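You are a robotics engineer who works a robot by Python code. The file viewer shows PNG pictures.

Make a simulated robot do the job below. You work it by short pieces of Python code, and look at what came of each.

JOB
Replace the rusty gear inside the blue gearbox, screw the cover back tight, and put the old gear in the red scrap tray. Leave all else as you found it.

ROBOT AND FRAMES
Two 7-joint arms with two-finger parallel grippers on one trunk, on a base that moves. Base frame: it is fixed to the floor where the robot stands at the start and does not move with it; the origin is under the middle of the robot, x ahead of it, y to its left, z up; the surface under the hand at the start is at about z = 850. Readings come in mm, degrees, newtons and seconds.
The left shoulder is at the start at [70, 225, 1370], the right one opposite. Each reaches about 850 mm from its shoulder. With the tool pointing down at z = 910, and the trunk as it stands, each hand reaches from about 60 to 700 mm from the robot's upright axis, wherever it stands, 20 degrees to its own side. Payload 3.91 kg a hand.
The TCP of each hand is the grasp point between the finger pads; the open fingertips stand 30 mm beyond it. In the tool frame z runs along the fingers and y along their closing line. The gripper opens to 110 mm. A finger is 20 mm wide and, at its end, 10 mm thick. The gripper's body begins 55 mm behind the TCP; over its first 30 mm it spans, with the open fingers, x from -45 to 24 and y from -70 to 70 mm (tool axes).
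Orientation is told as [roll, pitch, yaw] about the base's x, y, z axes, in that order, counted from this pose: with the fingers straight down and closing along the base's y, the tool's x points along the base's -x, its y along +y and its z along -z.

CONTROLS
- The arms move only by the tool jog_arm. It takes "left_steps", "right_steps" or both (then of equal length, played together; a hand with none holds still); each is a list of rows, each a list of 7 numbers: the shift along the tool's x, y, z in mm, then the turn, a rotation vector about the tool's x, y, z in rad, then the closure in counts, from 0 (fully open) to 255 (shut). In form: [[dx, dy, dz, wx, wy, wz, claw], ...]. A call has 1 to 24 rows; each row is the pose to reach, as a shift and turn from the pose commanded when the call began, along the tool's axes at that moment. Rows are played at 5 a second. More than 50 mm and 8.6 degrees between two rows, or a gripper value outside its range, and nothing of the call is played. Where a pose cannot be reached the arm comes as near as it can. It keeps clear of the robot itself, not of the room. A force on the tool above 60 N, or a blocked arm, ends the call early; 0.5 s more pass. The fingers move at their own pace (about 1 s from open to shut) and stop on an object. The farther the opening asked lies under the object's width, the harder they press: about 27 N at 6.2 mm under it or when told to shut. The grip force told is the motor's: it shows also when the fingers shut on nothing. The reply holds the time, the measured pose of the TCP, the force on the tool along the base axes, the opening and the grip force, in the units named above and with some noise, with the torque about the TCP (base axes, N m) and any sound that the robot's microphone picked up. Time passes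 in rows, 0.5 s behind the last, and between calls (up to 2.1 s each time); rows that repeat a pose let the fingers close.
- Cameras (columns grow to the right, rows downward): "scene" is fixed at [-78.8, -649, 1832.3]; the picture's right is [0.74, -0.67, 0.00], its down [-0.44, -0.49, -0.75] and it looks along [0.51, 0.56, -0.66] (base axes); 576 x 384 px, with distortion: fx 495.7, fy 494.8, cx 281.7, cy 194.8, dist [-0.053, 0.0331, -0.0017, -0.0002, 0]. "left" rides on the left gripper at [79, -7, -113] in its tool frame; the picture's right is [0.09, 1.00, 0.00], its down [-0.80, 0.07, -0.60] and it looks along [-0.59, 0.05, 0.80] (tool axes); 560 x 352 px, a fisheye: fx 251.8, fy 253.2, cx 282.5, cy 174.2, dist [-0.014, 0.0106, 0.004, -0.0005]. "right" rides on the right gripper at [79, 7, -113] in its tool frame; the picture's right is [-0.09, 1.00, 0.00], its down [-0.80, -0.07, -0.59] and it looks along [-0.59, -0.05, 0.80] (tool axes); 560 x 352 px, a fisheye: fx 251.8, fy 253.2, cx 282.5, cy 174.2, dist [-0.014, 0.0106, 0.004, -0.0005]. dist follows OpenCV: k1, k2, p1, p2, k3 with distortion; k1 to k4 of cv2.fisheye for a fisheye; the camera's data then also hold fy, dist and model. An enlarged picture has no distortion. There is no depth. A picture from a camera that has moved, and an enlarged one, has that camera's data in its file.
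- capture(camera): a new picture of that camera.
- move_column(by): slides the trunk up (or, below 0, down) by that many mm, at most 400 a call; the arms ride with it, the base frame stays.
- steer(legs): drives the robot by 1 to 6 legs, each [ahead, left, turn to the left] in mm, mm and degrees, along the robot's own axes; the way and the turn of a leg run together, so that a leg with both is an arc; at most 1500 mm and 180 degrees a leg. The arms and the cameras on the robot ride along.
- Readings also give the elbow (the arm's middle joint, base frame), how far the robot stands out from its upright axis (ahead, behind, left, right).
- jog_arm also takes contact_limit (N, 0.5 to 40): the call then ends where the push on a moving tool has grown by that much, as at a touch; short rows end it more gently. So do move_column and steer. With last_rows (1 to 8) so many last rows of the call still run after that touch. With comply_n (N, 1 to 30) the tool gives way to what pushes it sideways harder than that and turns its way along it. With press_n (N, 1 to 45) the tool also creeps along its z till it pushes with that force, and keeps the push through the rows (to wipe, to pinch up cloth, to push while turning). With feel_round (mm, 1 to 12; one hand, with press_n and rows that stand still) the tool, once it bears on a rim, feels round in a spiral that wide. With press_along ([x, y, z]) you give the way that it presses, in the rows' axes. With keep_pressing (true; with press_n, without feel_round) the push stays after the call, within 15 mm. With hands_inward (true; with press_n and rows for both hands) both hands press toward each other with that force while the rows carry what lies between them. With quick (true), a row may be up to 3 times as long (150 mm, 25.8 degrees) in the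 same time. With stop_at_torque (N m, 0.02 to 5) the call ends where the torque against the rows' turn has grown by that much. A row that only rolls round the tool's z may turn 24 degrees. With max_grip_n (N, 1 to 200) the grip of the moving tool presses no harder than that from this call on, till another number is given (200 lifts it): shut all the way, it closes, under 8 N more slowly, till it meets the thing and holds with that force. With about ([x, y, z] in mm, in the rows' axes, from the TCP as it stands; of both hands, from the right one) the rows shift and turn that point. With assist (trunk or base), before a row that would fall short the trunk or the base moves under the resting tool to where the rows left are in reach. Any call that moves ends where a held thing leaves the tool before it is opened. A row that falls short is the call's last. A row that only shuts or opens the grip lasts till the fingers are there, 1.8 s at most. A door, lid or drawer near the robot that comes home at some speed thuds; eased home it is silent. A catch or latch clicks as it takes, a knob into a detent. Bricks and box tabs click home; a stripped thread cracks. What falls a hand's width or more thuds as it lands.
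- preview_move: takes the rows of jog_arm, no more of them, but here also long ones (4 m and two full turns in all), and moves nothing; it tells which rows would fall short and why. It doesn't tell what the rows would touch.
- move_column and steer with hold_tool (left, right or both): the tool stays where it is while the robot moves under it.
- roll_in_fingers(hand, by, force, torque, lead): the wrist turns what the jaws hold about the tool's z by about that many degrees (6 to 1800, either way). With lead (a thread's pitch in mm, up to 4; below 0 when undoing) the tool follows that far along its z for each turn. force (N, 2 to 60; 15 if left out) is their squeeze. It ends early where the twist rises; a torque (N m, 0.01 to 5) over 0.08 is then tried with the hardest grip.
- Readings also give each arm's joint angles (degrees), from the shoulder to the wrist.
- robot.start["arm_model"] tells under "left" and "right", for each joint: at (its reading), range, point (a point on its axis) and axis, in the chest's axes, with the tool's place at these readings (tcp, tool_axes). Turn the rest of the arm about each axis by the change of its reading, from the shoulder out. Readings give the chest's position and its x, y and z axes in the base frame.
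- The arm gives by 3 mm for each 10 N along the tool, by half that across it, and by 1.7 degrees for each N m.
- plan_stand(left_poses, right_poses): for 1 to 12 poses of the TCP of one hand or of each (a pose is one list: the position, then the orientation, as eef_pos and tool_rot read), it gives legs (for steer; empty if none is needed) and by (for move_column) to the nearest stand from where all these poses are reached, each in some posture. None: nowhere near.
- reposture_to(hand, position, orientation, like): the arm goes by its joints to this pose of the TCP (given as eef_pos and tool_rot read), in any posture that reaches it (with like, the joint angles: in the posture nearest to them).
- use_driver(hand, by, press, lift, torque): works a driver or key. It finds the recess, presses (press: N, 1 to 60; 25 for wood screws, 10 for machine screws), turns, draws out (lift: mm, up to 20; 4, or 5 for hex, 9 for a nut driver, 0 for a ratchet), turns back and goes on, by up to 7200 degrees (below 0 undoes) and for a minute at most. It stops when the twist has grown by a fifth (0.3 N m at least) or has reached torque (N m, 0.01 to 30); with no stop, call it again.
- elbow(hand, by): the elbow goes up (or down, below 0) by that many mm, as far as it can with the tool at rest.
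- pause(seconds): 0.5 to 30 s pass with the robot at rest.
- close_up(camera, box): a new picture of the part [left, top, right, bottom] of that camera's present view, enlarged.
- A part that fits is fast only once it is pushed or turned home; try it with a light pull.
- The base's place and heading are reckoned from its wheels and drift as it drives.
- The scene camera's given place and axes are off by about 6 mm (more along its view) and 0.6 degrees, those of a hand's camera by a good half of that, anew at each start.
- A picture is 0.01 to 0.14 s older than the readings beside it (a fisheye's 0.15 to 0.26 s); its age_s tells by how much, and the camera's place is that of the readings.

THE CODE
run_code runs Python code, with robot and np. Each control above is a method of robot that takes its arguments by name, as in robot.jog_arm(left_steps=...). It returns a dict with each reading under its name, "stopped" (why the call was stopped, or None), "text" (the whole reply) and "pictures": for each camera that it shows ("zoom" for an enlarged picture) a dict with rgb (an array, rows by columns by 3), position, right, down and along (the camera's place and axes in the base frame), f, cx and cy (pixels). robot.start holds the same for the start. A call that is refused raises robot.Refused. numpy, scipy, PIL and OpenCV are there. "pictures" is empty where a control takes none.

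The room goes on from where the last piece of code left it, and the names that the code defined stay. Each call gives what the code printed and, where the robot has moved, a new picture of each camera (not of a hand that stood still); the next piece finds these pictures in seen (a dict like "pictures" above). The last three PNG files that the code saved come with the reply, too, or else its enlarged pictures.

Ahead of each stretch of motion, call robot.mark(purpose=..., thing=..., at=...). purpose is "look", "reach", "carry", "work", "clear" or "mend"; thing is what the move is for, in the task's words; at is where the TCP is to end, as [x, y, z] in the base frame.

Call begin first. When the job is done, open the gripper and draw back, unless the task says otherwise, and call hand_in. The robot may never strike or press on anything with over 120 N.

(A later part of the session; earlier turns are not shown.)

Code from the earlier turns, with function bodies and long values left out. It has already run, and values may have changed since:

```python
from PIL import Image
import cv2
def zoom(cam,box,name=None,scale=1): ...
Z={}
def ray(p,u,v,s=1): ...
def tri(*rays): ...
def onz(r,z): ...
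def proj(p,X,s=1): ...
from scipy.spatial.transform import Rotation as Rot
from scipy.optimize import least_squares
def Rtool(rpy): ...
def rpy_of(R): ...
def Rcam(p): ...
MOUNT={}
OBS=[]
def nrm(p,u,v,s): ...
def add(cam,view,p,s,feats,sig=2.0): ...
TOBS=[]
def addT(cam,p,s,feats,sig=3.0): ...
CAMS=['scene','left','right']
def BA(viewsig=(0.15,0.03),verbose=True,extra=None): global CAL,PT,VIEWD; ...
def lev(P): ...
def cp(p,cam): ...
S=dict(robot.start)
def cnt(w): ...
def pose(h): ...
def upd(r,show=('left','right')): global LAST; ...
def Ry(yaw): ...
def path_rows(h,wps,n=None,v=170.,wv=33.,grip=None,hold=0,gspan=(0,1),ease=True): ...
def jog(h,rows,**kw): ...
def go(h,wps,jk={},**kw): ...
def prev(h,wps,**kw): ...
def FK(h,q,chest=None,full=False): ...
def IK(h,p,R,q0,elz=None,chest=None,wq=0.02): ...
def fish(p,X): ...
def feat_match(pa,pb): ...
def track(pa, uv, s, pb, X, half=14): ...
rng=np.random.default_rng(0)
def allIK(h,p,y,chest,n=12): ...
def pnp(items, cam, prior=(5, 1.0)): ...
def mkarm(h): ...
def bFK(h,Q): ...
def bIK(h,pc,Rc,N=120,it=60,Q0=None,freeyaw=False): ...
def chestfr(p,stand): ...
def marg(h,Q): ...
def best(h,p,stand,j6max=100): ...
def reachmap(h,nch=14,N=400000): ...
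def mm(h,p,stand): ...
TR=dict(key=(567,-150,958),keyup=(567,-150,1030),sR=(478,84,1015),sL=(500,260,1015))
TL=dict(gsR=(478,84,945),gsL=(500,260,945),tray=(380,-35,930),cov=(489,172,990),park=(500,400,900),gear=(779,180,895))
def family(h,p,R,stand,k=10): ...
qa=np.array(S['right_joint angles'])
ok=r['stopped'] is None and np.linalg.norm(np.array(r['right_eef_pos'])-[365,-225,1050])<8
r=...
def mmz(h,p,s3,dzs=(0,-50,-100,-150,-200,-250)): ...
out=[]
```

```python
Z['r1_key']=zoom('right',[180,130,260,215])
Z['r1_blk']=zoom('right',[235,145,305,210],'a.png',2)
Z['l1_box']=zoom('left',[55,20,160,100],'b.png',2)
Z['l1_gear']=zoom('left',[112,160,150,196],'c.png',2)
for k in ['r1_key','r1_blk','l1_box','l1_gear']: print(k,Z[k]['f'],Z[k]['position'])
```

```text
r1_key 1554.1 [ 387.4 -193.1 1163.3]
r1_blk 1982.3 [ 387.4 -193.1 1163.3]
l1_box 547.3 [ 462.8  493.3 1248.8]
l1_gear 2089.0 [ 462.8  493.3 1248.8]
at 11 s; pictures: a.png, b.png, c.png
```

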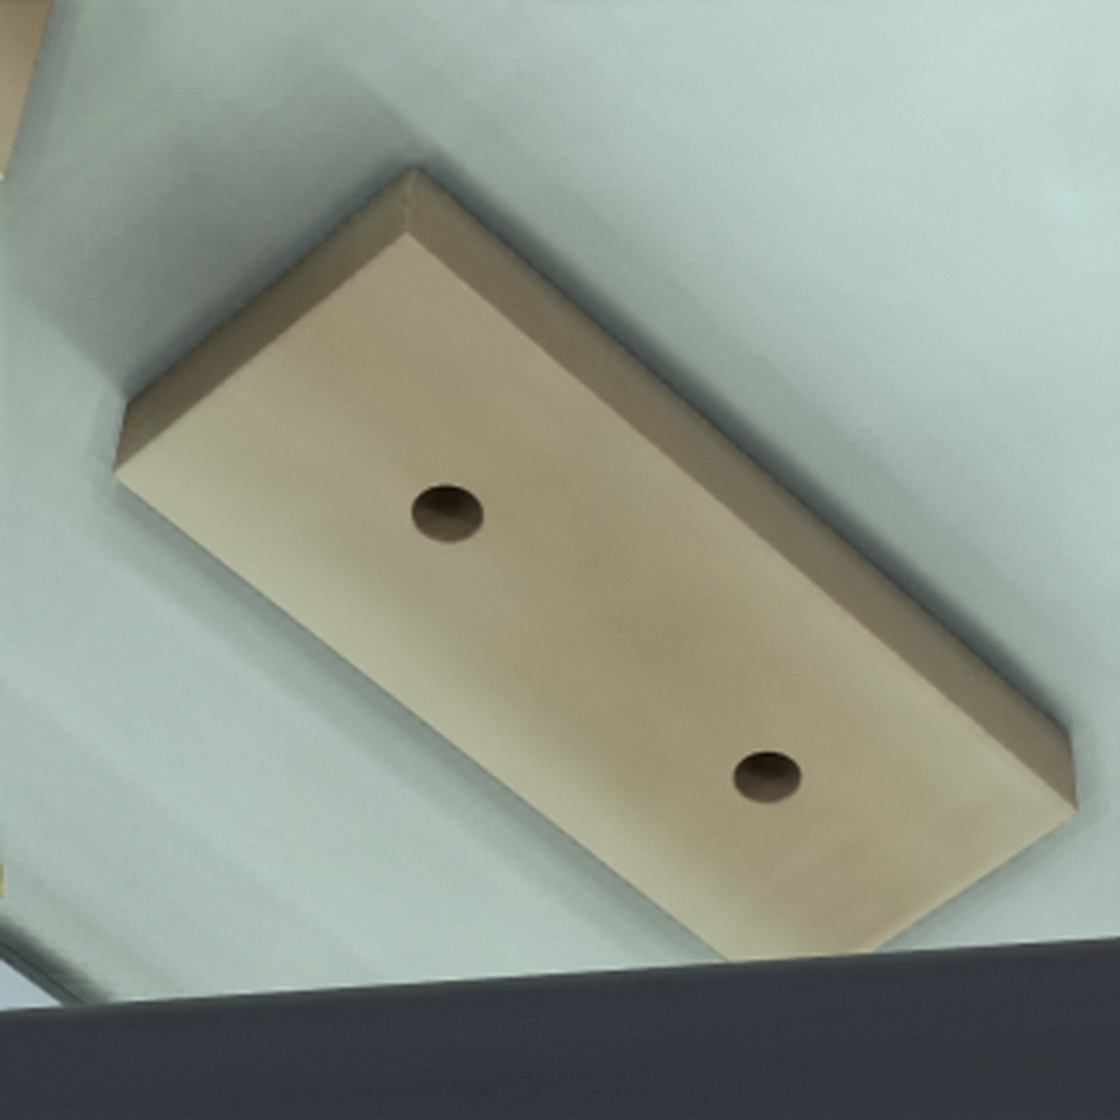

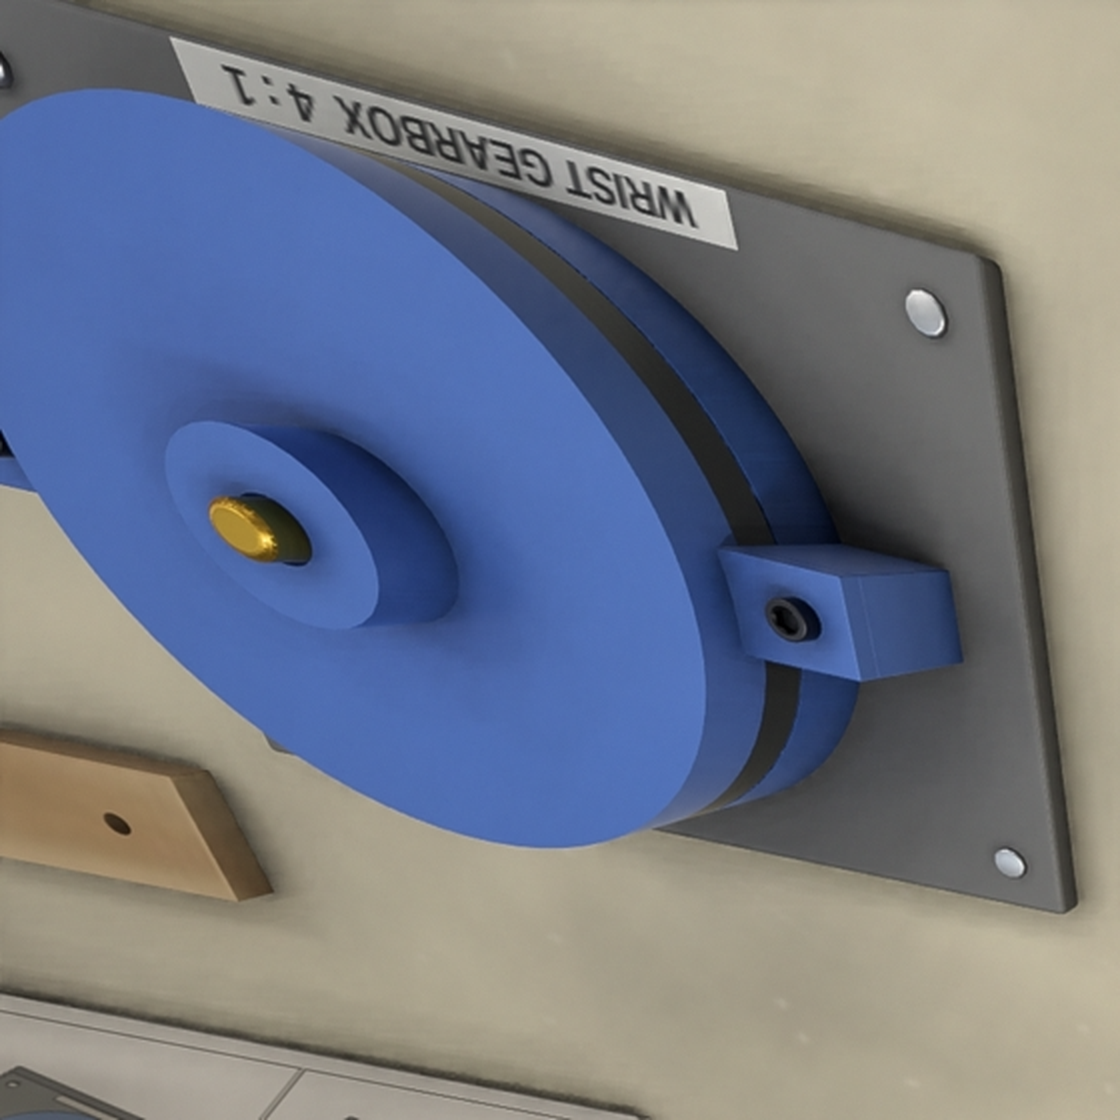

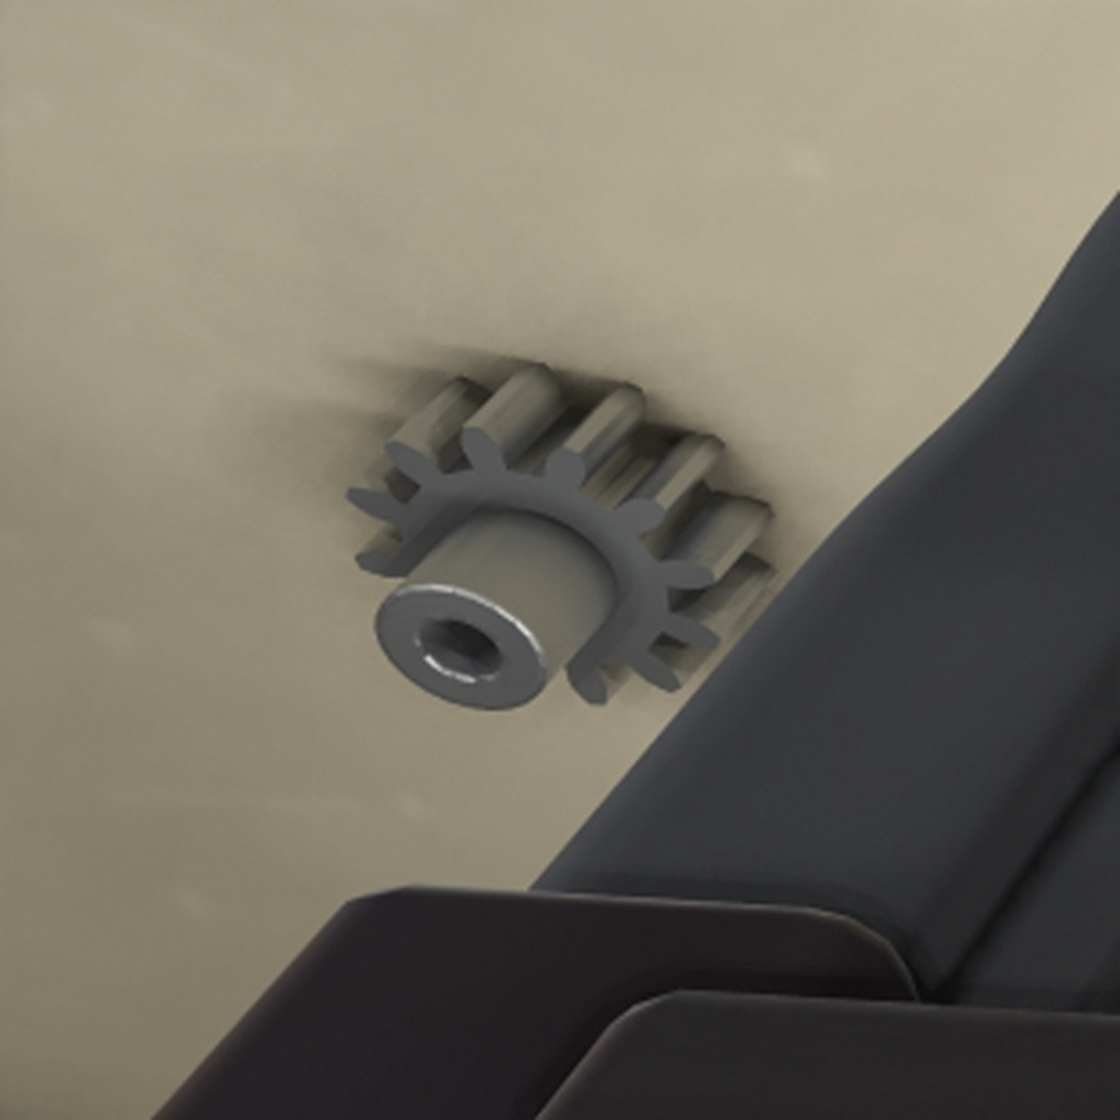

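```python
add('right','r1',Z['r1_key'],2,dict(kNR=(466,63),kNL=(785,320),kFL=(537,543),khole=(502,313),bFR=(872,553),kNLb=(846,93)),3)
add('right','r1',Z['r1_blk'],2,dict(bNR=(408,234),bFR=(115,470),bNL=(1077,811),h1=(447,513),h2=(767,777),bNRb=(415,168)),3)
add('left','l1',Z['l1_box'],2,dict(shaft=(234,527),screwL=(783,620),rvNL=(925,312),rvFL=(1009,863),earL_n=(839,577),earL_f=(860,680),lab1=(170,37),lab2=(725,191),lab3=(738,249),h2=(117,823),bNL=(171,777),bFL=(238,900)),1.5)
add('left','l1',Z['l1_gear'],2,dict(gear=(460,647)),3)
add('scene','s',Z['s_gear'],2,dict(gear=(565,324)),2)
add('scene','s',Z['s_key'],2,dict(kNLb=(515,598),bNRb=(409,488)),2.5)
EP={'r0':0,'l0':0,'r1':1,'l1':1}
def BA(viewsig=(0.6,0.1),verbose=True,extra=None,show=None):
    names=sorted({o['name'] for o in OBS}); names=[n for n in names if len({o['view'] for o in OBS if o['name']==n})>=2]
    obs=[o for o in OBS if o['name'] in names]
    views=sorted({o['view'] for o in obs if o['cam']!='scene'}); E=max(EP.values())
    X0=[tri(*[(o['pos'],(lambda d:d/np.linalg.norm(d))(o['R']@np.r_[o['n'],1])) for o in obs if o['name']==n])[0] for n in names]
    t0=np.array([9.7,30,55.3,22.3,-62.2,25.4,46.4,22.9,6.7,-86.])
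    nv=6*len(views); ne=3*E
    x0=np.r_[np.zeros(18),t0,np.zeros(nv+ne),np.ravel(X0)]
    def unpack(x): return x[:18].reshape(3,6),x[18:28],x[28:28+nv].reshape(-1,6),x[28+nv:28+nv+ne].reshape(-1,3),x[28+nv+ne:].reshape(-1,3)
    ci=np.array([CAMS.index(o['cam']) for o in obs]); vi=np.array([views.index(o['view']) if o['cam']!='scene' else len(views) for o in obs])
    ei=np.array([EP.get(o['view'],E) for o in obs]); xi=np.array([names.index(o['name']) for o in obs])
    OP=np.array([o['pos'] for o in obs]);OR=np.array([o['R'] for o in obs]);ON=np.array([o['n'] for o in obs]);OS=np.array([o['sig'] for o in obs])
    def res(x,detail=False):
        c,t,vv,ee,X=unpack(x); det=[]
        dR=Rot.from_rotvec(np.radians(c[:,3:])).as_matrix()
        v2=np.vstack([vv,np.zeros(6)]); vR=Rot.from_rotvec(np.radians(v2[:,3:])).as_matrix()
        e2=np.vstack([ee,np.zeros(3)]); eR=Rot.from_rotvec(np.radians(e2[:,2:3])*[0,0,1]).as_matrix()
        pos=np.einsum('nij,nj->ni',eR[ei],OP+v2[vi,:3])+e2[ei]*[1,1,0]; R=eR[ei]@vR[vi]@OR
        d=np.einsum('nji,nj->ni',R@dR[ci],X[xi]-pos-np.einsum('nij,nj->ni',R,c[ci,:3]))
        e=(d[:,:2]/d[:,2:]-ON)/OS[:,None]; out=list(e.ravel())
        if detail: det=[(o['view'],o['name'],k.round(1)) for o,k in zip(obs,e)]
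        a,zt,hw,bx,bz,b1,b2=t[:7]
        TP=dict(fn_m=(a,-hw,zt),ff_m=(-a,-hw,zt),fn_p=(a,hw,zt),ff_p=(-a,hw,zt),s1_m=(bx,-b1,bz),s1_p=(bx,b1,bz),s2_m=(bx,-b2,bz),s2_p=(bx,b2,bz),led=t[7:10])
        for o in TOBS:
            i=CAMS.index(o['cam']); pos,R=MOUNT[o['cam']]
            d=(R@dR[i]).T@(np.array(o['P'] if 'P' in o else TP[o['name']])-pos-R@c[i,:3])
            e=(d[:2]/d[2]-o['n'])/o['sig']; out+=list(e); det.append(('T'+o['cam'],o['name'],e.round(1)))
        out+=list(c[0]/np.array([6,6,10,.6,.6,.6]))+list(c[1]/np.array([3,3,4,.35,.35,.35]))+list(c[2]/np.array([3,3,4,.35,.35,.35]))
        out+=[(a-10)/0.3,(zt-30)/0.4,(hw-55.3)/0.4]
        out+=list((vv/np.array([viewsig[0]]*3+[viewsig[1]]*3)).ravel())+list((ee/[5,5,0.6]).ravel())
        if extra: out+=extra(dict(zip(names,X)))
        return det if detail else np.array(out)
    s=least_squares(res,x0,loss='soft_l1',f_scale=2.0,x_scale='jac')
    c,t,vv,ee,X=unpack(s.x)
    sd=np.sqrt(np.diag(np.linalg.pinv(s.jac.T@s.jac))); sc,stt,sv,se,sX=unpack(sd)
    global CAL,PT,VIEWD,EPD
    CAL=dict(zip(CAMS,c)); PT=dict(zip(names,X)); VIEWD=dict(zip(views,vv)); EPD=ee
    if verbose:
        print('cost',round(s.cost,1),'n',len(s.fun)-len(x0))
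        for i,k in enumerate(CAMS): print(k,c[i].round(2),sc[i].round(2))
        print('tool',t.round(2)); print('epochs',ee.round(2))
        for k,v in VIEWD.items(): print(k,v.round(2))
        for n,xx,ss in zip(names,X,sX):
            if show is None or n in show: print(n,xx.round(1),ss.round(1))
        print([d for d in res(s.x,True) if np.abs(d[2]).max()>2])
def cpv(p,cam,view):
    q=dict(p); R=Rcam(p); pos=np.array(p['position'],float)
    if view in VIEWD:
        v=VIEWD[view]; pos=pos+v[:3]; R=Rot.from_rotvec(np.radians(v[3:])).as_matrix()@R
        if EP[view]<len(EPD):
            e=EPD[EP[view]]; Re=Rot.from_euler('z',e[2],degrees=True).as_matrix(); pos=Re@pos+e*[1,1,0]; R=Re@R
    q['position']=pos; q['right'],q['down'],q['along']=R.T
    return cp(q,cam)
# mount of record: mean of camera pose against TCP readings
for h in ['left','right']:
    p=seen[h]; Rt=Rtool(S[h+'_tool_rot']); print(h,(Rt.T@(p['position']-np.array(S[h+'_eef_pos']))).round(2),np.degrees(Rot.from_matrix((Rt.T@Rcam(p))@MOUNT[h][1].T).as_rotvec()).round(2))
BA(extra=lev)
```

```text
left [  78.67   -7.77 -112.05] [ 0.23  0.02 -0.11]
right [  80.05    6.85 -112.61] [ 0.03  0.07 -0.02]
cost 28.3 n 143
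scene [ 0.19  0.    0.93  0.33  0.25 -0.3 ] [3.78 4.01 2.97 0.18 0.17 0.11]
left [ 2.43 -1.95 -3.89  0.24  0.12  0.17] [0.25 0.52 1.11 0.16 0.08 0.05]
right [ 3.75  2.16 -0.09 -0.27  0.04 -0.13] [0.37 0.52 1.09 0.17 0.12 0.06]
tool [  9.68  30.03  55.37  22.15 -62.07  25.62  46.66  22.6    6.76 -86.05]
epochs [[-0.47 -0.69 -0.01]]
l0 [-0.03 -0.38  0.26 -0.   -0.03  0.02]
l1 [ 0.17  0.23 -0.48  0.11  0.04  0.04]
r0 [ 0.02  0.36  0.14  0.09 -0.02 -0.02]
r1 [-0.17 -0.22  0.06 -0.01  0.01  0.01]
bFL [606.7  -0.5 860.9] [1.1 0.8 1.4]
bFR [594.5 -94.4 860.9] [1.1 0.8 1.4]
bNL [567.7   4.7 860.9] [1.  0.8 1.4]
bNR [555.6 -88.9 860.9] [1.  0.8 1.4]
bNRb [555.6 -89.1 849.7] [2.  1.4 3.3]
earL_f [512.7 269.1 910.9] [0.9 0.7 1.2]
earL_n [489.5 272.1 910.9] [0.9 0.7 1.2]
earR_f [487.3  71.5 911. ] [0.9 0.7 1.2]
earR_n [464.   74.2 911. ] [0.9 0.8 1.2]
gear [781.  182.  877.6] [1.3 0.9 1.7]
h1 [578.4 -67.2 860.9] [1.1 0.8 1.4]
h2 [584.1 -22.6 861. ] [1.1 0.8 1.4]
kNL [ 549.2 -129.8  899.7] [1.1 0.8 1.5]
kNLb [ 550.  -129.7  850.7] [1.6 1.  2.7]
kNR [ 544.8 -168.4  899.7] [1.1 0.8 1.5]
khole [ 566.9 -151.7  899.7] [1.1 0.8 1.5]
lab1 [398.  122.9 861.4] [1.  0.8 1.2]
lab2 [413.4 242.1 861.4] [1.  0.7 1.2]
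lab3 [424.  240.7 861.4] [1.  0.7 1.2]
lab4 [408.7 121.6 861.4] [1.  0.8 1.2]
rvNL [432.3 284.8 862.5] [1.  0.7 1.3]
rvNR [405.1  76.4 862.5] [1.  0.8 1.3]
screwL [499.5 258.8 916.9] [0.9 0.7 1.2]
screwR [477.   83.9 916.9] [0.9 0.8 1.2]
shaft [487.8 171.2 952.5] [0.8 0.7 1.2]
[('Tright', 'ff_p', array([-0.1, -2.2]))]
at 11 s; pictures: none, as the robot has not moved
```

```python
def projN(p,X):
    d=(np.atleast_2d(X)-p['position'])@np.column_stack([p['right'],p['down'],p['along']])
    return np.c_[p['cx']+p['f']*d[:,0]/d[:,2],p['cy']+p['f']*d[:,1]/d[:,2]]
def ymask(p):
    im=p['rgb'].astype(np.float32); y=(np.minimum(im[...,0],im[...,1])-im[...,2])/(im.max(2)+10)
    return y
def ycontour(p,th=0.42,dark=70):
    y=cv2.resize(cv2.GaussianBlur(ymask(p),(0,0),0.7),None,fx=2,fy=2,interpolation=cv2.INTER_LINEAR); m=(y>th).astype(np.uint8)
    m=cv2.morphologyEx(m,cv2.MORPH_OPEN,np.ones((3,3)))
    c=max(cv2.findContours(m,cv2.RETR_EXTERNAL,cv2.CHAIN_APPROX_NONE)[0],key=cv2.contourArea)[:,0].astype(float)
    return (c+0.5)/2-0.5
def sdf_box(o,D,c,R,hs,r):
    # least signed distance of rays to a rounded box
    t0=D@(c-o); T=t0[:,None]+np.linspace(-60,60,241)[None]
    Pq=((o+D[:,None]*T[...,None])-c)@R; q=np.abs(Pq)-(hs-r)
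    return (np.linalg.norm(np.maximum(q,0),axis=2)+np.minimum(q.max(2),0)-r).min(1)
def rays(p,uv):
    D=np.c_[(uv[:,0]-p['cx'])/p['f'],(uv[:,1]-p['cy'])/p['f'],np.ones(len(uv))]@np.array([p['right'],p['down'],p['along']]); return D/np.linalg.norm(D,axis=1)[:,None]
sk=cpv(Z['s_key'],'scene','s'); r1=cpv(Z['r1_key'],'right','r1'); lk=cpv(Z['l_key2'],'left','l0')
cs=ycontour(sk,0.5)[::8]; cr=ycontour(r1,0.42)[::8]; cl=ycontour(lk,0.55)[::8]
cr=cr[(cr[:,0]>170)&(cr[:,1]<485)|((cr[:,0]>108)&(cr[:,1]>378)&(cr[:,1]<488))]
SH=[(r1,[(480,323),(394,556),(537,331),(448,592)]),(sk,[(637,470),(645,345),(661,472),(668,362)])]
def keymodel(x):
    R=Rot.from_euler('zxy',[x[3],x[4],x[5]],degrees=True).as_matrix(); return x[:3],R
def f(x):
    c,R=keymodel(x); o=[]
    for p,cc,w in ((sk,cs,1),(r1,cr,1.5),(lk,cl,0.3)): o+=list(w*sdf_box(p['position'],rays(p,cc),c,R,x[6:9],x[9]))
    for p,pts in SH:
        dd=[]
        for u,v in pts:
            oo,d=ray(p,u,v,2); n=np.cross(d,R[:,2]); n/=np.linalg.norm(n); dd.append((oo-c)@n)
        o+=[8*(dd[0]+dd[2])/2,8*(dd[1]+dd[3])/2]
    return np.array(o)
s=least_squares(f,[566,-149,958,-10,0,0,9,42,9,4],loss='soft_l1',f_scale=0.4,diff_step=None,x_scale=1.)
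print(s.x.round(2),np.sqrt(np.mean(s.fun**2)),s.fun[-4:]/8)
KC,KR=keymodel(s.x); KH=s.x[6:10]; print(KR.round(3)); print('shaft at hole',KC+KR[:,2]*(899.7-KC[2])/KR[2,2],'hole',PT['khole'])
def draw(p,pts,name,sc=2,col=(255,0,0)):
    im=cv2.resize(p['rgb'],None,fx=sc,fy=sc,interpolation=cv2.INTER_CUBIC)
    for u in (np.atleast_2d(pts)+0.5)*sc-0.5: cv2.circle(im,(int(round(u[0])),int(round(u[1]))),1,col,-1)
    Image.fromarray(im).save(name)
def boxpts(c,R,hs,r):
    d=rng.normal(size=(3000,3)); d/=np.linalg.norm(d,axis=1)[:,None]; return c+(np.sign(d)*(hs-r)+d*r)@R.T
for p,nm in ((sk,'a.png'),(r1,'b.png')):
    u=projN(p,boxpts(KC,KR,KH[:3],KH[3])); hull=cv2.convexHull(u.astype(np.float32))[:,0]
    hp=np.vstack([np.linspace(a,b,max(2,int(np.linalg.norm(a-b)/3))) for a,b in zip(hull,np.roll(hull,1,0))])
    draw(p,np.vstack([hp,projN(p,KC-np.outer(np.arange(10,60,2),KR[:,2]))]),nm)
```

```text
[ 565.55 -148.95  960.74   -7.03   -1.3    -1.88    8.04   39.24   10.07    5.39] 0.43357677258600064 [ 0.01419506 -0.03821399 -0.01588094  0.03881067]
[[ 0.992  0.123 -0.033]
 [-0.122  0.992  0.023]
 [ 0.035 -0.018  0.999]]
shaft at hole [ 567.5486966  -150.32922001  899.7       ] hole [ 566.86284645 -151.66533637  899.68250115]
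at 11 s; pictures: a.png, b.png
```

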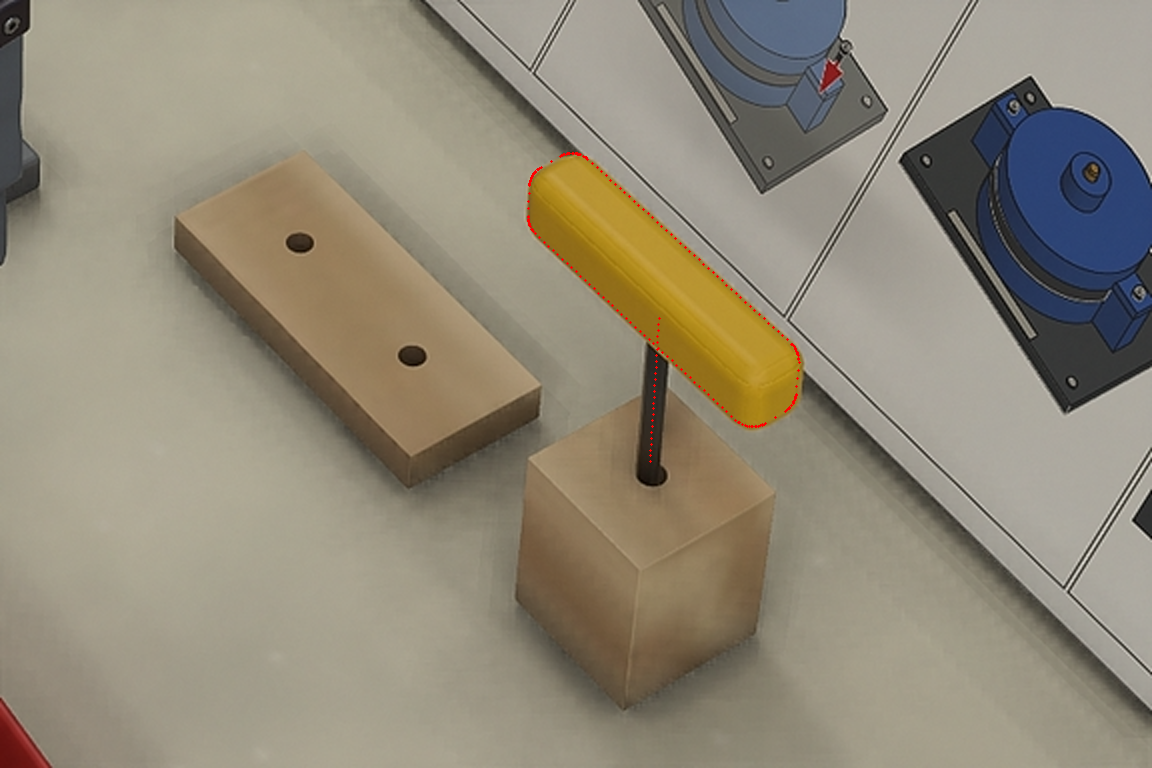

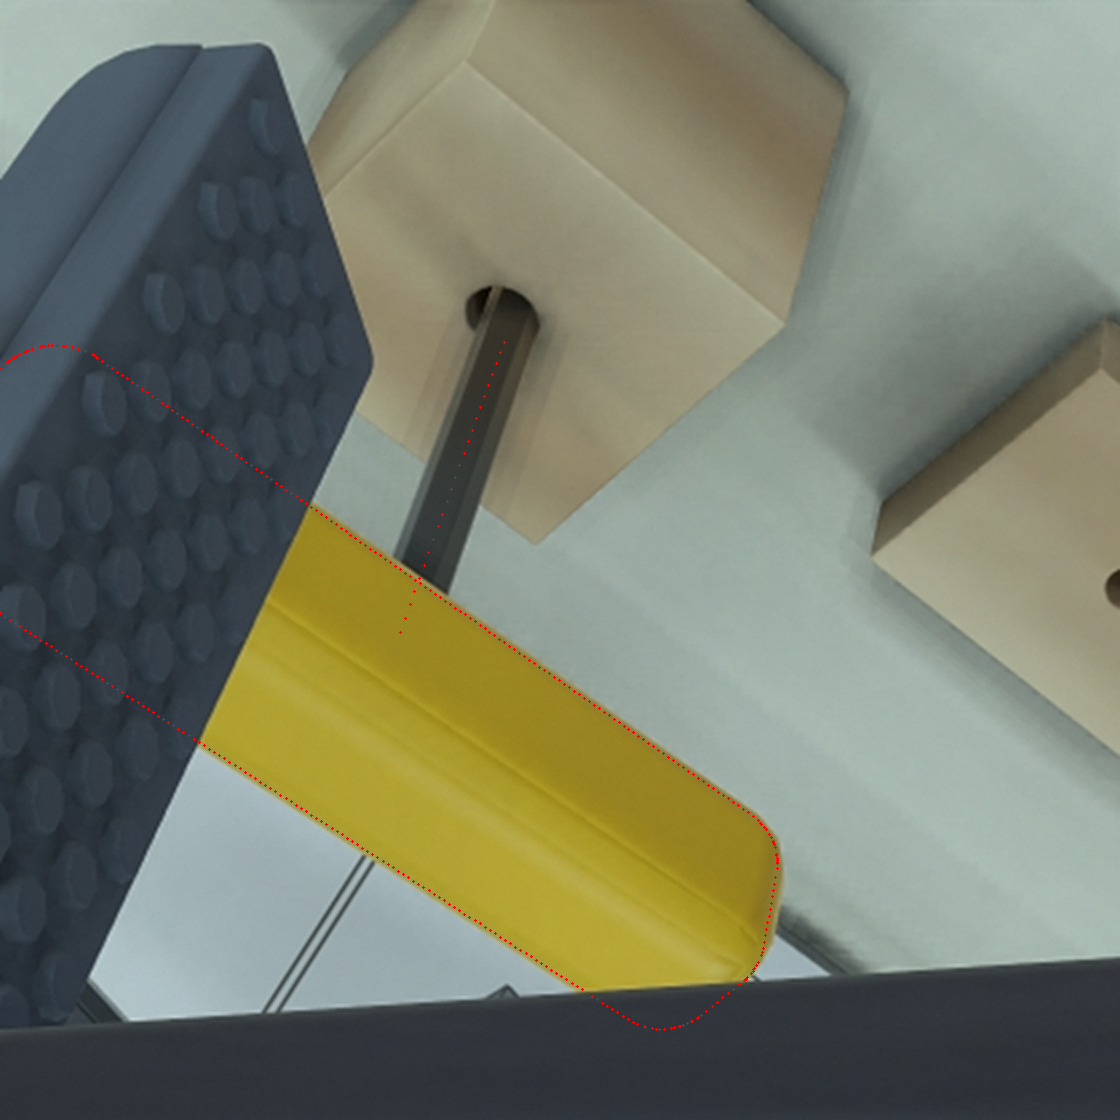

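```python
def bestfam(h,p,R,stand,qref,rad=60):
    pc,Rz=chestfr(p,stand)
    if np.isscalar(R): R=Ry(R)
    Q0=np.array(qref)+rng.uniform(-35,35,(100,7))
    Q,pts=bIK(h,pc,Rz.T@R,it=60,Q0=Q0)
    if not len(Q): return None
    k=np.abs(Q[:,:6]-np.array(qref)[:6]).max(1)<rad+30
    if not k.any(): return None
    Q=Q[k];pts=pts[k]; m=marg(h,Q); i=m.argmax(); return int(m[i]),Q[i].round(0).astype(int).tolist(),pts[i,3].round(0).astype(int).tolist()
qR=[100,25,-122,105,-58,0,80]; qL=S['left_joint angles']; qL2=[100,25,-122,105,-58,0,80]
for stand in [(85,140,-3,0),(85,140,-3,-100),(85,140,-3,-180),(88,165,-7,0),(88,165,-7,-120)]:
    print(stand)
    for n,p,y in [('key',(566,-149,961),83),('keyup',(566,-149,1040),83),('sR',(478,84,1020),120),('sL',(500,260,1020),150)]:
        print('  R',n,bestfam('right',p,y,stand,qR))
    for n,p,y in [('cov',(489,172,960),-7),('covup',(489,172,1020),-7),('park',(500,410,910),-7),('tray',(380,-35,930),-45),('gear',(781,182,895),0)]:
        print('  L',n,bestfam('left',p,y,stand,qL),'| mirror',bestfam('left',p,y,stand,qL2))
```

```text
(85, 140, -3, 0)
  R key (24, [92, 43, -122, 88, -60, 3, 49], [296, -421, -1])
  R keyup (19, [107, 45, -127, 96, -64, 9, 54], [283, -428, 54])
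  R sR (24, [103, 14, -122, 107, -59, 5, 58], [355, -283, 59])
  R sL (8, [88, -15, -105, 70, -75, 3, 22], [350, -134, -15])
  L cov None | mirror (24, [92, 17, -121, 101, -60, -4, 168], [357, 293, 0])
  L covup None | mirror (20, [99, 19, -118, 107, -64, 2, 172], [352, 304, 40])
  L park (4, [31, 56, -51, 98, -79, -31, 114], [169, 461, -149]) | mirror (28, [81, 58, -118, 102, -56, -12, 128], [237, 466, -36])
  L tray None | mirror (6, [66, -17, -102, 72, -78, -20, 137], [321, 117, -116])
  L gear None | mirror None
(85, 140, -3, -100)
  R key (18, [111, 45, -128, 97, -65, 11, 54], [279, -428, 67])
  R keyup (14, [124, 44, -132, 100, -70, 21, 55], [260, -425, 116])
  R sR (25, [122, 15, -121, 114, -58, 20, 63], [321, -289, 146])
  R sL (9, [106, -14, -105, 78, -75, 19, 29], [342, -138, 75])
  L cov None | mirror (12, [100, 22, -110, 109, -72, 3, 172], [347, 318, 44])
  L covup None | mirror (1, [100, 25, -99, 111, -82, 7, 172], [342, 330, 50])
  L park (11, [-55, 136, 21, 116, -42, 6, 145], [255, 427, 113]) | mirror (19, [104, 62, -127, 114, -65, -3, 135], [220, 478, 28])
  L tray None | mirror (5, [87, -17, -102, 85, -78, -2, 151], [345, 113, -17])
  L gear None | mirror None
(85, 140, -3, -180)
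  R key (14, [125, 44, -132, 101, -69, 21, 56], [260, -424, 119])
  R keyup (11, [137, 40, -136, 100, -73, 32, 54], [238, -411, 165])
  R sR (26, [135, 16, -120, 115, -57, 33, 64], [278, -293, 202])
  R sL (9, [119, -13, -105, 79, -74, 32, 30], [317, -140, 138])
  L cov None | mirror (0, [102, 25, -97, 111, -84, 10, 172], [339, 331, 60])
  L covup None | mirror None
  L park (20, [-44, 126, 29, 121, -60, 11, 142], [207, 459, 121]) | mirror (12, [124, 62, -134, 120, -71, 7, 139], [201, 480, 76])
  L tray None | mirror (6, [103, -17, -99, 91, -77, 12, 156], [340, 117, 60])
  L gear None | mirror None
(88, 165, -7, 0)
  R key (23, [93, 39, -123, 84, -59, 5, 46], [309, -404, 1])
  R keyup (19, [105, 41, -126, 92, -64, 11, 49], [296, -414, 51])
  R sR (24, [103, 13, -122, 107, -59, 5, 54], [355, -281, 59])
  R sL (8, [88, -15, -105, 72, -76, 3, 20], [350, -133, -16])
  L cov None | mirror (23, [90, 18, -120, 102, -61, -5, 172], [356, 300, -6])
  L covup None | mirror (8, [88, 24, -105, 106, -75, -6, 172], [347, 325, -11])
  L park (1, [19, 54, -38, 101, -83, -35, 116], [141, 459, -168]) | mirror (28, [80, 61, -118, 106, -56, -14, 132], [223, 475, -36])
  L tray None | mirror (5, [66, -17, -101, 69, -78, -20, 139], [319, 114, -118])
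  L gear None | mirror None
(88, 165, -7, -120)
  R key (17, [112, 41, -128, 94, -67, 15, 50], [288, -415, 78])
  R keyup (14, [126, 39, -133, 96, -69, 25, 51], [268, -407, 131])
  R sR (26, [125, 15, -121, 114, -58, 23, 60], [312, -287, 162])
  R sL (9, [110, -14, -104, 80, -74, 22, 27], [337, -138, 93])
  L cov None | mirror None
  L covup None | mirror None
  L park (16, [-50, 130, 21, 122, -47, 4, 148], [229, 446, 117]) | mirror (16, [110, 65, -130, 120, -67, -3, 141], [201, 488, 37])
  L tray None | mirror (5, [91, -18, -101, 85, -79, 2, 154], [345, 112, 0])
  L gear None | mirror None
at 11 s; pictures: none, as the robot has not moved
```

```python
for stand in [(85,140,-3,0),(85,140,-3,-100),(85,140,-3,-200),(88,165,-7,0),(88,165,-7,-120),(88,165,-7,-200)]:
    print(stand)
    for n,p,y in [('cov',(489,172,960),-97),('covup',(489,172,1020),-97),('park',(500,410,910),-97),('tray',(380,-35,930),-97),('gear',(781,182,895),-60)]:
        print('  L',n,bestfam('left',p,y,stand,qL),'| mirror',bestfam('left',p,y,stand,qL2))
    family('left',(781,182,895),-60,stand)
```

```text
(85, 140, -3, 0)
  L cov None | mirror (25, [92, 17, -122, 101, -59, -3, 79], [358, 291, 3])
  L covup None | mirror (24, [103, 17, -122, 108, -59, 4, 84], [351, 294, 59])
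  L park (1, [26, 53, -43, 97, -82, -34, 22], [161, 454, -164]) | mirror (28, [81, 57, -118, 102, -56, -11, 38], [238, 466, -34])
  L tray None | mirror (6, [67, -17, -103, 72, -77, -19, 86], [322, 116, -114])
  L gear None | mirror None
  none
(85, 140, -3, -100)
  L cov None | mirror (24, [111, 17, -123, 111, -59, 10, 87], [341, 295, 96])
  L covup None | mirror (24, [122, 18, -122, 114, -58, 19, 89], [317, 298, 146])
  L park (11, [-55, 135, 21, 116, -43, 5, 55], [254, 428, 112]) | mirror (19, [104, 62, -127, 114, -65, -3, 45], [220, 479, 28])
  L tray None | mirror (5, [87, -17, -102, 85, -78, -2, 99], [345, 113, -17])
  L gear None | mirror None
  none
(85, 140, -3, -200)
  L cov None | mirror (25, [128, 18, -121, 115, -58, 26, 90], [298, 301, 174])
  L covup None | mirror (25, [139, 18, -122, 115, -58, 36, 90], [263, 301, 213])
  L park (21, [-41, 125, 30, 122, -62, 14, 52], [198, 461, 126]) | mirror (11, [128, 61, -136, 121, -72, 10, 50], [196, 479, 88])
  L tray None | mirror (6, [107, -16, -98, 92, -77, 16, 105], [336, 118, 81])
  L gear None | mirror None
   [ 64. -12.  -6.  33.   0. -97. -44.] [ 337.  158. -111.] 11
   [ 67. -15.  -8.  26.  28. -95. -68.] [340. 144. -93.] 8
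   [ 68. -10.  -1.  26. -28. -95. -19.] [346. 170. -92.] 13
   [ 68. -15.  -8.  25.  31. -94. -71.] [341. 141. -88.] 7
   [ 71.  -9.  -2.  20. -35. -92. -12.] [352. 174. -76.] 13
   [ 72. -17.  -5.  17.  38. -90. -78.] [345. 134. -66.] 6
   [ 73.  -9.  -3.  16. -39. -90.  -9.] [355. 176. -64.] 14
   [ 76. -17.  -2.  12.  41. -87. -80.] [347. 132. -51.] 5
   [ 76.  -8.  -4.  11. -41. -87.  -7.] [358. 177. -49.] 8
   [ 77. -18.  -1.   9.  41. -86. -81.] [348. 132. -44.] 5
   [ 78.  -8.  -5.   8. -41. -85.  -7.] [360. 177. -39.] 5
   [ 78. -18.  -0.   8.  41. -85. -81.] [349. 132. -39.] 5
(88, 165, -7, 0)
  L cov None | mirror (25, [92, 17, -122, 102, -59, -4, 83], [357, 295, 3])
  L covup None | mirror (24, [104, 17, -123, 109, -59, 4, 89], [350, 296, 60])
  L park (6, [27, 59, -50, 102, -78, -31, 29], [155, 471, -142]) | mirror (28, [80, 61, -118, 106, -56, -14, 42], [223, 475, -36])
  L tray None | mirror (5, [66, -17, -102, 69, -78, -20, 87], [320, 114, -116])
  L gear None | mirror None
  none
(88, 165, -7, -120)
  L cov None | mirror (24, [114, 18, -122, 114, -59, 12, 92], [333, 300, 112])
  L covup None | mirror (25, [125, 19, -122, 116, -58, 22, 94], [307, 302, 161])
  L park (16, [-49, 130, 20, 122, -47, 4, 58], [229, 446, 118]) | mirror (16, [110, 65, -130, 120, -67, -3, 51], [200, 488, 37])
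  L tray None | mirror (5, [91, -18, -101, 85, -78, 2, 103], [345, 112, 2])
  L gear None | mirror None
   [ 58. -10.  -6.  30.   1. -89. -42.] [ 327.  169. -137.] 13
   [ 62. -14.  -4.  22.  27. -85. -66.] [ 333.  151. -115.] 9
   [ 63.  -7.  -6.  22. -28. -85. -17.] [ 340.  185. -114.] 16
   [ 63. -14.  -3.  21.  29. -84. -68.] [ 334.  150. -111.] 9
   [ 64.  -7.  -7.  20. -30. -84. -15.] [ 343.  186. -109.] 16
   [ 66. -15.  -2.  17.  33. -82. -71.] [ 338.  147. -100.] 8
   [ 68.  -6.  -8.  14. -34. -80. -10.] [349. 187. -93.] 12
   [ 68. -15.   1.  12.  35. -79. -74.] [342. 145. -86.] 7
   [ 70.  -6. -10.  10. -36. -78.  -9.] [352. 186. -81.] 7
   [ 71. -15.   3.   8.  36. -77. -75.] [345. 145. -76.] 6
   [ 72.  -7. -11.   7. -36. -76.  -8.] [354. 185. -72.] 4
   [ 72. -15.   4.   6.  36. -76. -75.] [347. 145. -71.] 4
   [ 72.  -7. -11.   6. -36. -76.  -8.] [355. 184. -71.] 4
   [ 72. -15.   4.   6.  36. -76. -75.] [347. 145. -70.] 3
   [ 72.  -7. -11.   6. -36. -76.  -8.] [355. 184. -70.] 3
   [ 72. -15.   4.   6.  36. -76. -75.] [347. 145. -69.] 3
   [ 72.  -7. -11.   6. -36. -76.  -8.] [355. 184. -69.] 3
   [ 73. -15.   5.   4.  36. -75. -75.] [348. 146. -65.] 2
   [ 73.  -7. -11.   4. -36. -75.  -9.] [356. 183. -65.] 2
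   [ 73. -15.   5.   4.  36. -75. -75.] [349. 146. -64.] 1
(88, 165, -7, -200)
  L cov None | mirror (25, [129, 19, -121, 117, -58, 25, 94], [297, 304, 174])
  L covup None | mirror (25, [139, 19, -121, 116, -58, 36, 94], [262, 305, 212])
  L park (18, [-40, 120, 31, 126, -66, 11, 56], [182, 475, 114]) | mirror (9, [131, 65, -137, 125, -73, 8, 54], [180, 488, 82])
  L tray None | mirror (6, [106, -17, -98, 90, -77, 16, 107], [336, 117, 77])
  L gear None | mirror None
   [  59.  -10.   -6.   41.   -0. -101.  -41.] [ 329.  169. -133.] 13
   [  61.  -11.  -11.   37.   26. -100.  -63.] [ 332.  161. -122.] 11
   [  62.   -9.    0.   37.  -26. -100.  -20.] [ 336.  176. -122.] 14
   [ 62. -12. -11.  35.  30. -99. -67.] [ 334.  158. -118.] 11
   [ 65.  -8.   2.  30. -40. -98.  -7.] [ 344.  182. -104.] 15
   [ 67. -14. -10.  26.  46. -96. -82.] [341. 146. -92.] 8
   [ 69.  -7.   1.  23. -48. -94.   1.] [351. 188. -85.] 16
   [ 70. -15.  -7.  20.  50. -93. -86.] [344. 140. -76.] 7
   [ 73.  -6.  -1.  17. -52. -91.   5.] [356. 192. -67.] 15
   [ 80. -17.   4.   5.  54. -82. -91.] [351. 136. -31.] 3
   [ 81.  -6.  -9.   3. -54. -80.   7.] [363. 190. -24.] 0
at 11 s; pictures: none, as the robot has not moved
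```

```python
def Rlean(yaw,pitch): return Ry(yaw)@Rot.from_euler('y',pitch,degrees=True).as_matrix()
print(Rlean(0,-20)[:,2])
for stand in [(85,140,-3),(88,165,-7),(90,185,-10)]:
  for dz in (0,-60,-120,-180):
    o=[]
    for th in (0,5,10,15,20,25,30):
        R=Rlean(-10,-th); p=np.array([781,182,868.])-30*R[:,2]
        b=bestfam('left',p,R,(*stand,dz),[80,10,-110,50,-60,-10,120])
        if b and b[0]>=3: o.append((th,b[0],b[1]))
        if len(o)==2: break
    print(stand,dz,o)
```

```text
[ 0.34202014  0.         -0.93969262]
(85, 140, -3) 0 [(15, 3, [62, -8, -36, 6, -33, -44, 49]), (20, 18, [72, -5, -122, 23, -43, 8, 125])]
(85, 140, -3) -60 [(15, 18, [81, -4, -127, 29, -50, 17, 130]), (20, 28, [74, 6, -94, 37, -55, -13, 111])]
(85, 140, -3) -120 [(10, 14, [87, -8, -131, 23, -58, 30, 128]), (15, 24, [87, 2, -115, 38, -59, 9, 125])]
(85, 140, -3) -180 [(10, 18, [95, -5, -129, 33, -62, 30, 129]), (15, 24, [97, 3, -122, 46, -59, 17, 133])]
(88, 165, -7) 0 [(10, 4, [61, -7, -23, 6, -25, -54, 38]), (15, 12, [71, -9, -133, 15, -45, 21, 133])]
(88, 165, -7) -60 [(5, 3, [68, -6, -21, 5, -37, -63, 46]), (10, 14, [78, -9, -133, 16, -54, 28, 130])]
(88, 165, -7) -120 [(10, 21, [89, -1, -124, 32, -60, 21, 130]), (15, 27, [90, 6, -119, 46, -57, 10, 134])]
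(88, 165, -7) -180 [(5, 9, [92, -10, -138, 19, -67, 43, 126]), (10, 21, [97, 1, -126, 41, -62, 25, 133])]
(90, 185, -10) 0 [(15, 20, [73, -3, -126, 23, -47, 14, 132]), (20, 31, [59, 9, -68, 35, -48, -32, 93])]
(90, 185, -10) -60 [(10, 19, [81, -3, -127, 25, -55, 21, 131]), (15, 28, [81, 6, -114, 39, -55, 4, 129])]
(90, 185, -10) -120 [(5, 10, [85, -9, -137, 17, -62, 38, 129]), (10, 23, [90, 3, -123, 38, -60, 19, 133])]
(90, 185, -10) -180 [(5, 15, [94, -4, -131, 28, -67, 36, 130]), (10, 21, [98, 5, -125, 45, -62, 23, 137])]
at 11 s; pictures: none, as the robot has not moved
```

```python
robot.mark(purpose='reach',thing='hex key',at=[566,-149,961])
r=upd(robot.steer(legs=[[-2,91,-6.7]])); print(r['robot x, y, heading'],r['chest position'])
pre=np.array([565.5,-149,1015]); Rk=np.column_stack([-KR[:,1],KR[:,0]*-1,-KR[:,2]])
print(rpy_of(Rk),np.linalg.det(Rk),Ry(83).round(2),Rk.round(2))
prev('right',[(pre+[-30,12,22],75),(pre,83),((565.5,-149,961),83)])
```

```text
t 12.9 stopped None
  left [589.2, 538.7, 1135.2] [-0.2, 0.1, -6.5] F [0.2, 0.1, 0.2] T [0.03, -0.01, 0.01] w 110.1 g 0.0 q [-32.6, 127.0, 14.3, 101.3, -60.2, 25.4, 123.5]
  right [423.3, -90.6, 1051.0] [0.1, 0.2, 38.2] F [-0.9, 0.7, 0.3] T [-0.01, -0.02, 0.01] w 103.0 g 0.1 q [111.1, 55.7, -126.6, 126.8, -67.9, -1.6, 112.2]
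   stops so far 1
[83.9, 174.5, -6.3] [92.3, 176.9, 1369.4]
[-2.02071892  1.0569943  82.93031611] 1.0000000000000002 [[-0.12 -0.99  0.  ]
 [-0.99  0.12  0.  ]
 [ 0.    0.   -1.  ]] [[-0.12 -0.99  0.03]
 [-0.99  0.12 -0.02]
 [ 0.02 -0.04 -1.  ]]
every row is in reach
at 13 s; pictures: scene, right, left
```

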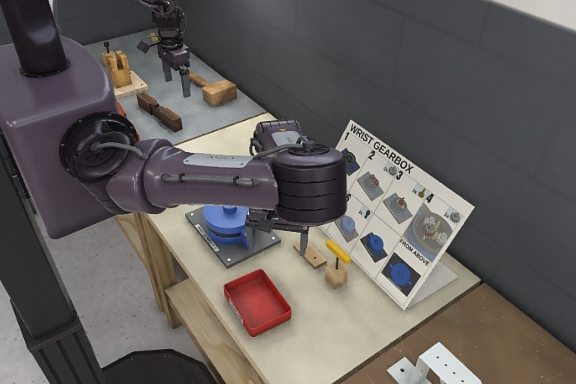

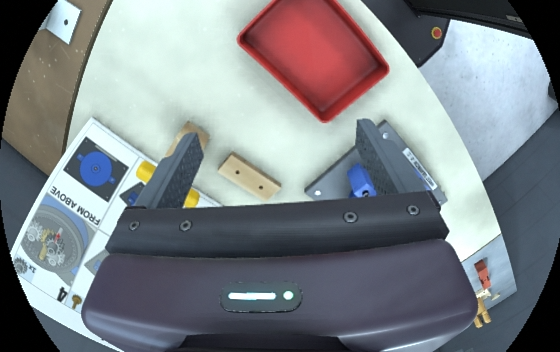

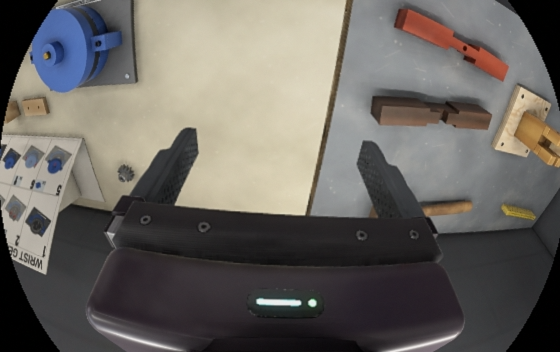

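```python
def zoom_at(cam,X,half=25,full=None,name=None,scale=2):
    full=full or FULL[cam]; u=fish(cp(full,cam),X); H,W=full['rgb'].shape[:2]
    box=[max(0,u[0]-half),max(0,u[1]-half),min(W,u[0]+half),min(H,u[1]+half)]
    return zoom(cam,[int(round(b)) for b in box],name,scale)
FULL={}
def grab(*cams):
    for c in cams: FULL[c]=robot.capture(camera=c)['pictures'][c]
def topdown(p,X,half,res,gray=True,z=None):
    xs=np.arange(-half,half+res/2,res); gx,gy=np.meshgrid(xs,xs)
    P=np.c_[X[0]-gy.ravel(),X[1]-gx.ravel(),np.full(gx.size,X[2] if z is None else z)]
    u=projN(p,P).astype(np.float32); im=p['rgb']
    o=cv2.remap(im,u[:,0].reshape(gx.shape),u[:,1].reshape(gx.shape),cv2.INTER_CUBIC)
    return cv2.cvtColor(o,cv2.COLOR_RGB2GRAY).astype(np.float32) if gray else o
def refpic(o):
    if 'pic' in o: return o['pic']
    b=None
    for p in Z.values():
        if np.allclose(p['position'],o['pos']):
            u=o['n']*p['f']+[p['cx'],p['cy']]; H,W=p['rgb'].shape[:2]
            if 12<u[0]<W-12 and 12<u[1]<H-12 and (b is None or p['f']>b['f']): b=p
    return b
def automeas(cam,view,names,half=5,search=5,addobs=True,thr=0.85):
    out={}
    for n in names:
        X=PT[n]; u=fish(cp(FULL[cam],cam),X); H,W=FULL[cam]['rgb'].shape[:2]
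        if not(12<u[0]<W-12 and 12<u[1]<H-12): continue
        try: p=zoom_at(cam,X,22 if cam!='scene' else 32)
        except Exception as e: continue
        pc=cp(p,cam); d=X-pc['position']; d/=np.linalg.norm(d); bestm=None
        I=topdown(pc,X,half+search,0.1)
        cands=[o for o in OBS if o['name']==n and o['view']!=view and refpic(o) is not None]
        cands.sort(key=lambda o:-(X-o['pos'])@d/np.linalg.norm(X-o['pos']))
        for o in cands[:2]:
            q=cpv(refpic(o),o['cam'],o['view']); dd=Rcam(q)@np.r_[o['n'],1]; Xr=q['position']+dd*(X[2]-q['position'][2])/dd[2]
            m=cv2.matchTemplate(I,topdown(q,Xr,half,0.1),cv2.TM_CCOEFF_NORMED); _,mx,_,loc=cv2.minMaxLoc(m)
            if bestm is None or mx>bestm[0]: bestm=(mx,X+[-(loc[1]*0.1-search),-(loc[0]*0.1-search),0])
        if bestm is None: continue
        out[n]=(round(bestm[0],2),(bestm[1]-X)[:2].round(1).tolist())
        if addobs and bestm[0]>thr:
            uv=projN(pc,bestm[1])[0]; dist=np.linalg.norm(X-pc['position']); ca=d@pc['along']
            OBS.append(dict(cam=cam,view=view,pos=np.array(p['position'],float),R=Rcam(p),n=nrm(p,uv[0],uv[1],1),sig=max(0.2/dist,0.0005)/ca**1.5,name=n,pic=p))
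    print(view,out); return out
add('right','r0',Z['r_rv'],2,dict(rvFR=(354,925)),3)
add('scene','s',zoom('scene',[100,230,300,384]),2,dict(rvNR=(722,146)),1.5)
EP.update(r2=2,l2=2)
grab('left','right','scene')
automeas('right','r2',['h1','h2','bNR','bNL','bFR','bFL','kNL','lab1','lab4','lab2','lab3','rvNL'])
automeas('left','l2',['h1','h2','bNL','bFL','shaft','screwL','rvFL','earL_n','earL_f','gear'] if 'rvFL' in PT else ['h1','h2','bNL','bFL','shaft','screwL','earL_n','earL_f','gear'])
Z['r2_box']=zoom('right',[300,140,385,210],'a.png',2)
Z['l2_box']=zoom('left',[80,20,145,90],'b.png',2)
```

```text
r2 {'h1': (1.0, [0.9, 2.9]), 'h2': (1.0, [0.9, 2.9]), 'bNR': (0.92, [0.9, 3.0]), 'bNL': (0.84, [0.2, 3.3]), 'bFR': (0.86, [0.9, 3.0]), 'bFL': (0.72, [-3.3, 3.2]), 'kNL': (0.26, [1.6, -5.0]), 'lab1': (0.97, [0.8, 1.9]), 'lab4': (0.99, [0.8, 2.1]), 'lab2': (0.98, [0.8, 0.4]), 'lab3': (0.95, [0.7, 0.9]), 'rvNL': (0.7, [0.1, -0.6])}
l2 {'h1': (0.98, [0.1, 2.8]), 'h2': (0.99, [0.1, 3.6]), 'bNL': (0.99, [0.3, 4.1]), 'bFL': (0.98, [0.5, 3.9]), 'shaft': (0.9, [0.3, 5.0]), 'screwL': (0.92, [0.8, 5.0]), 'earL_n': (0.89, [0.2, 5.0]), 'earL_f': (0.92, [0.4, 5.0]), 'gear': (0.98, [-0.5, 4.9])}
at 13 s; pictures: a.png, b.png
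```

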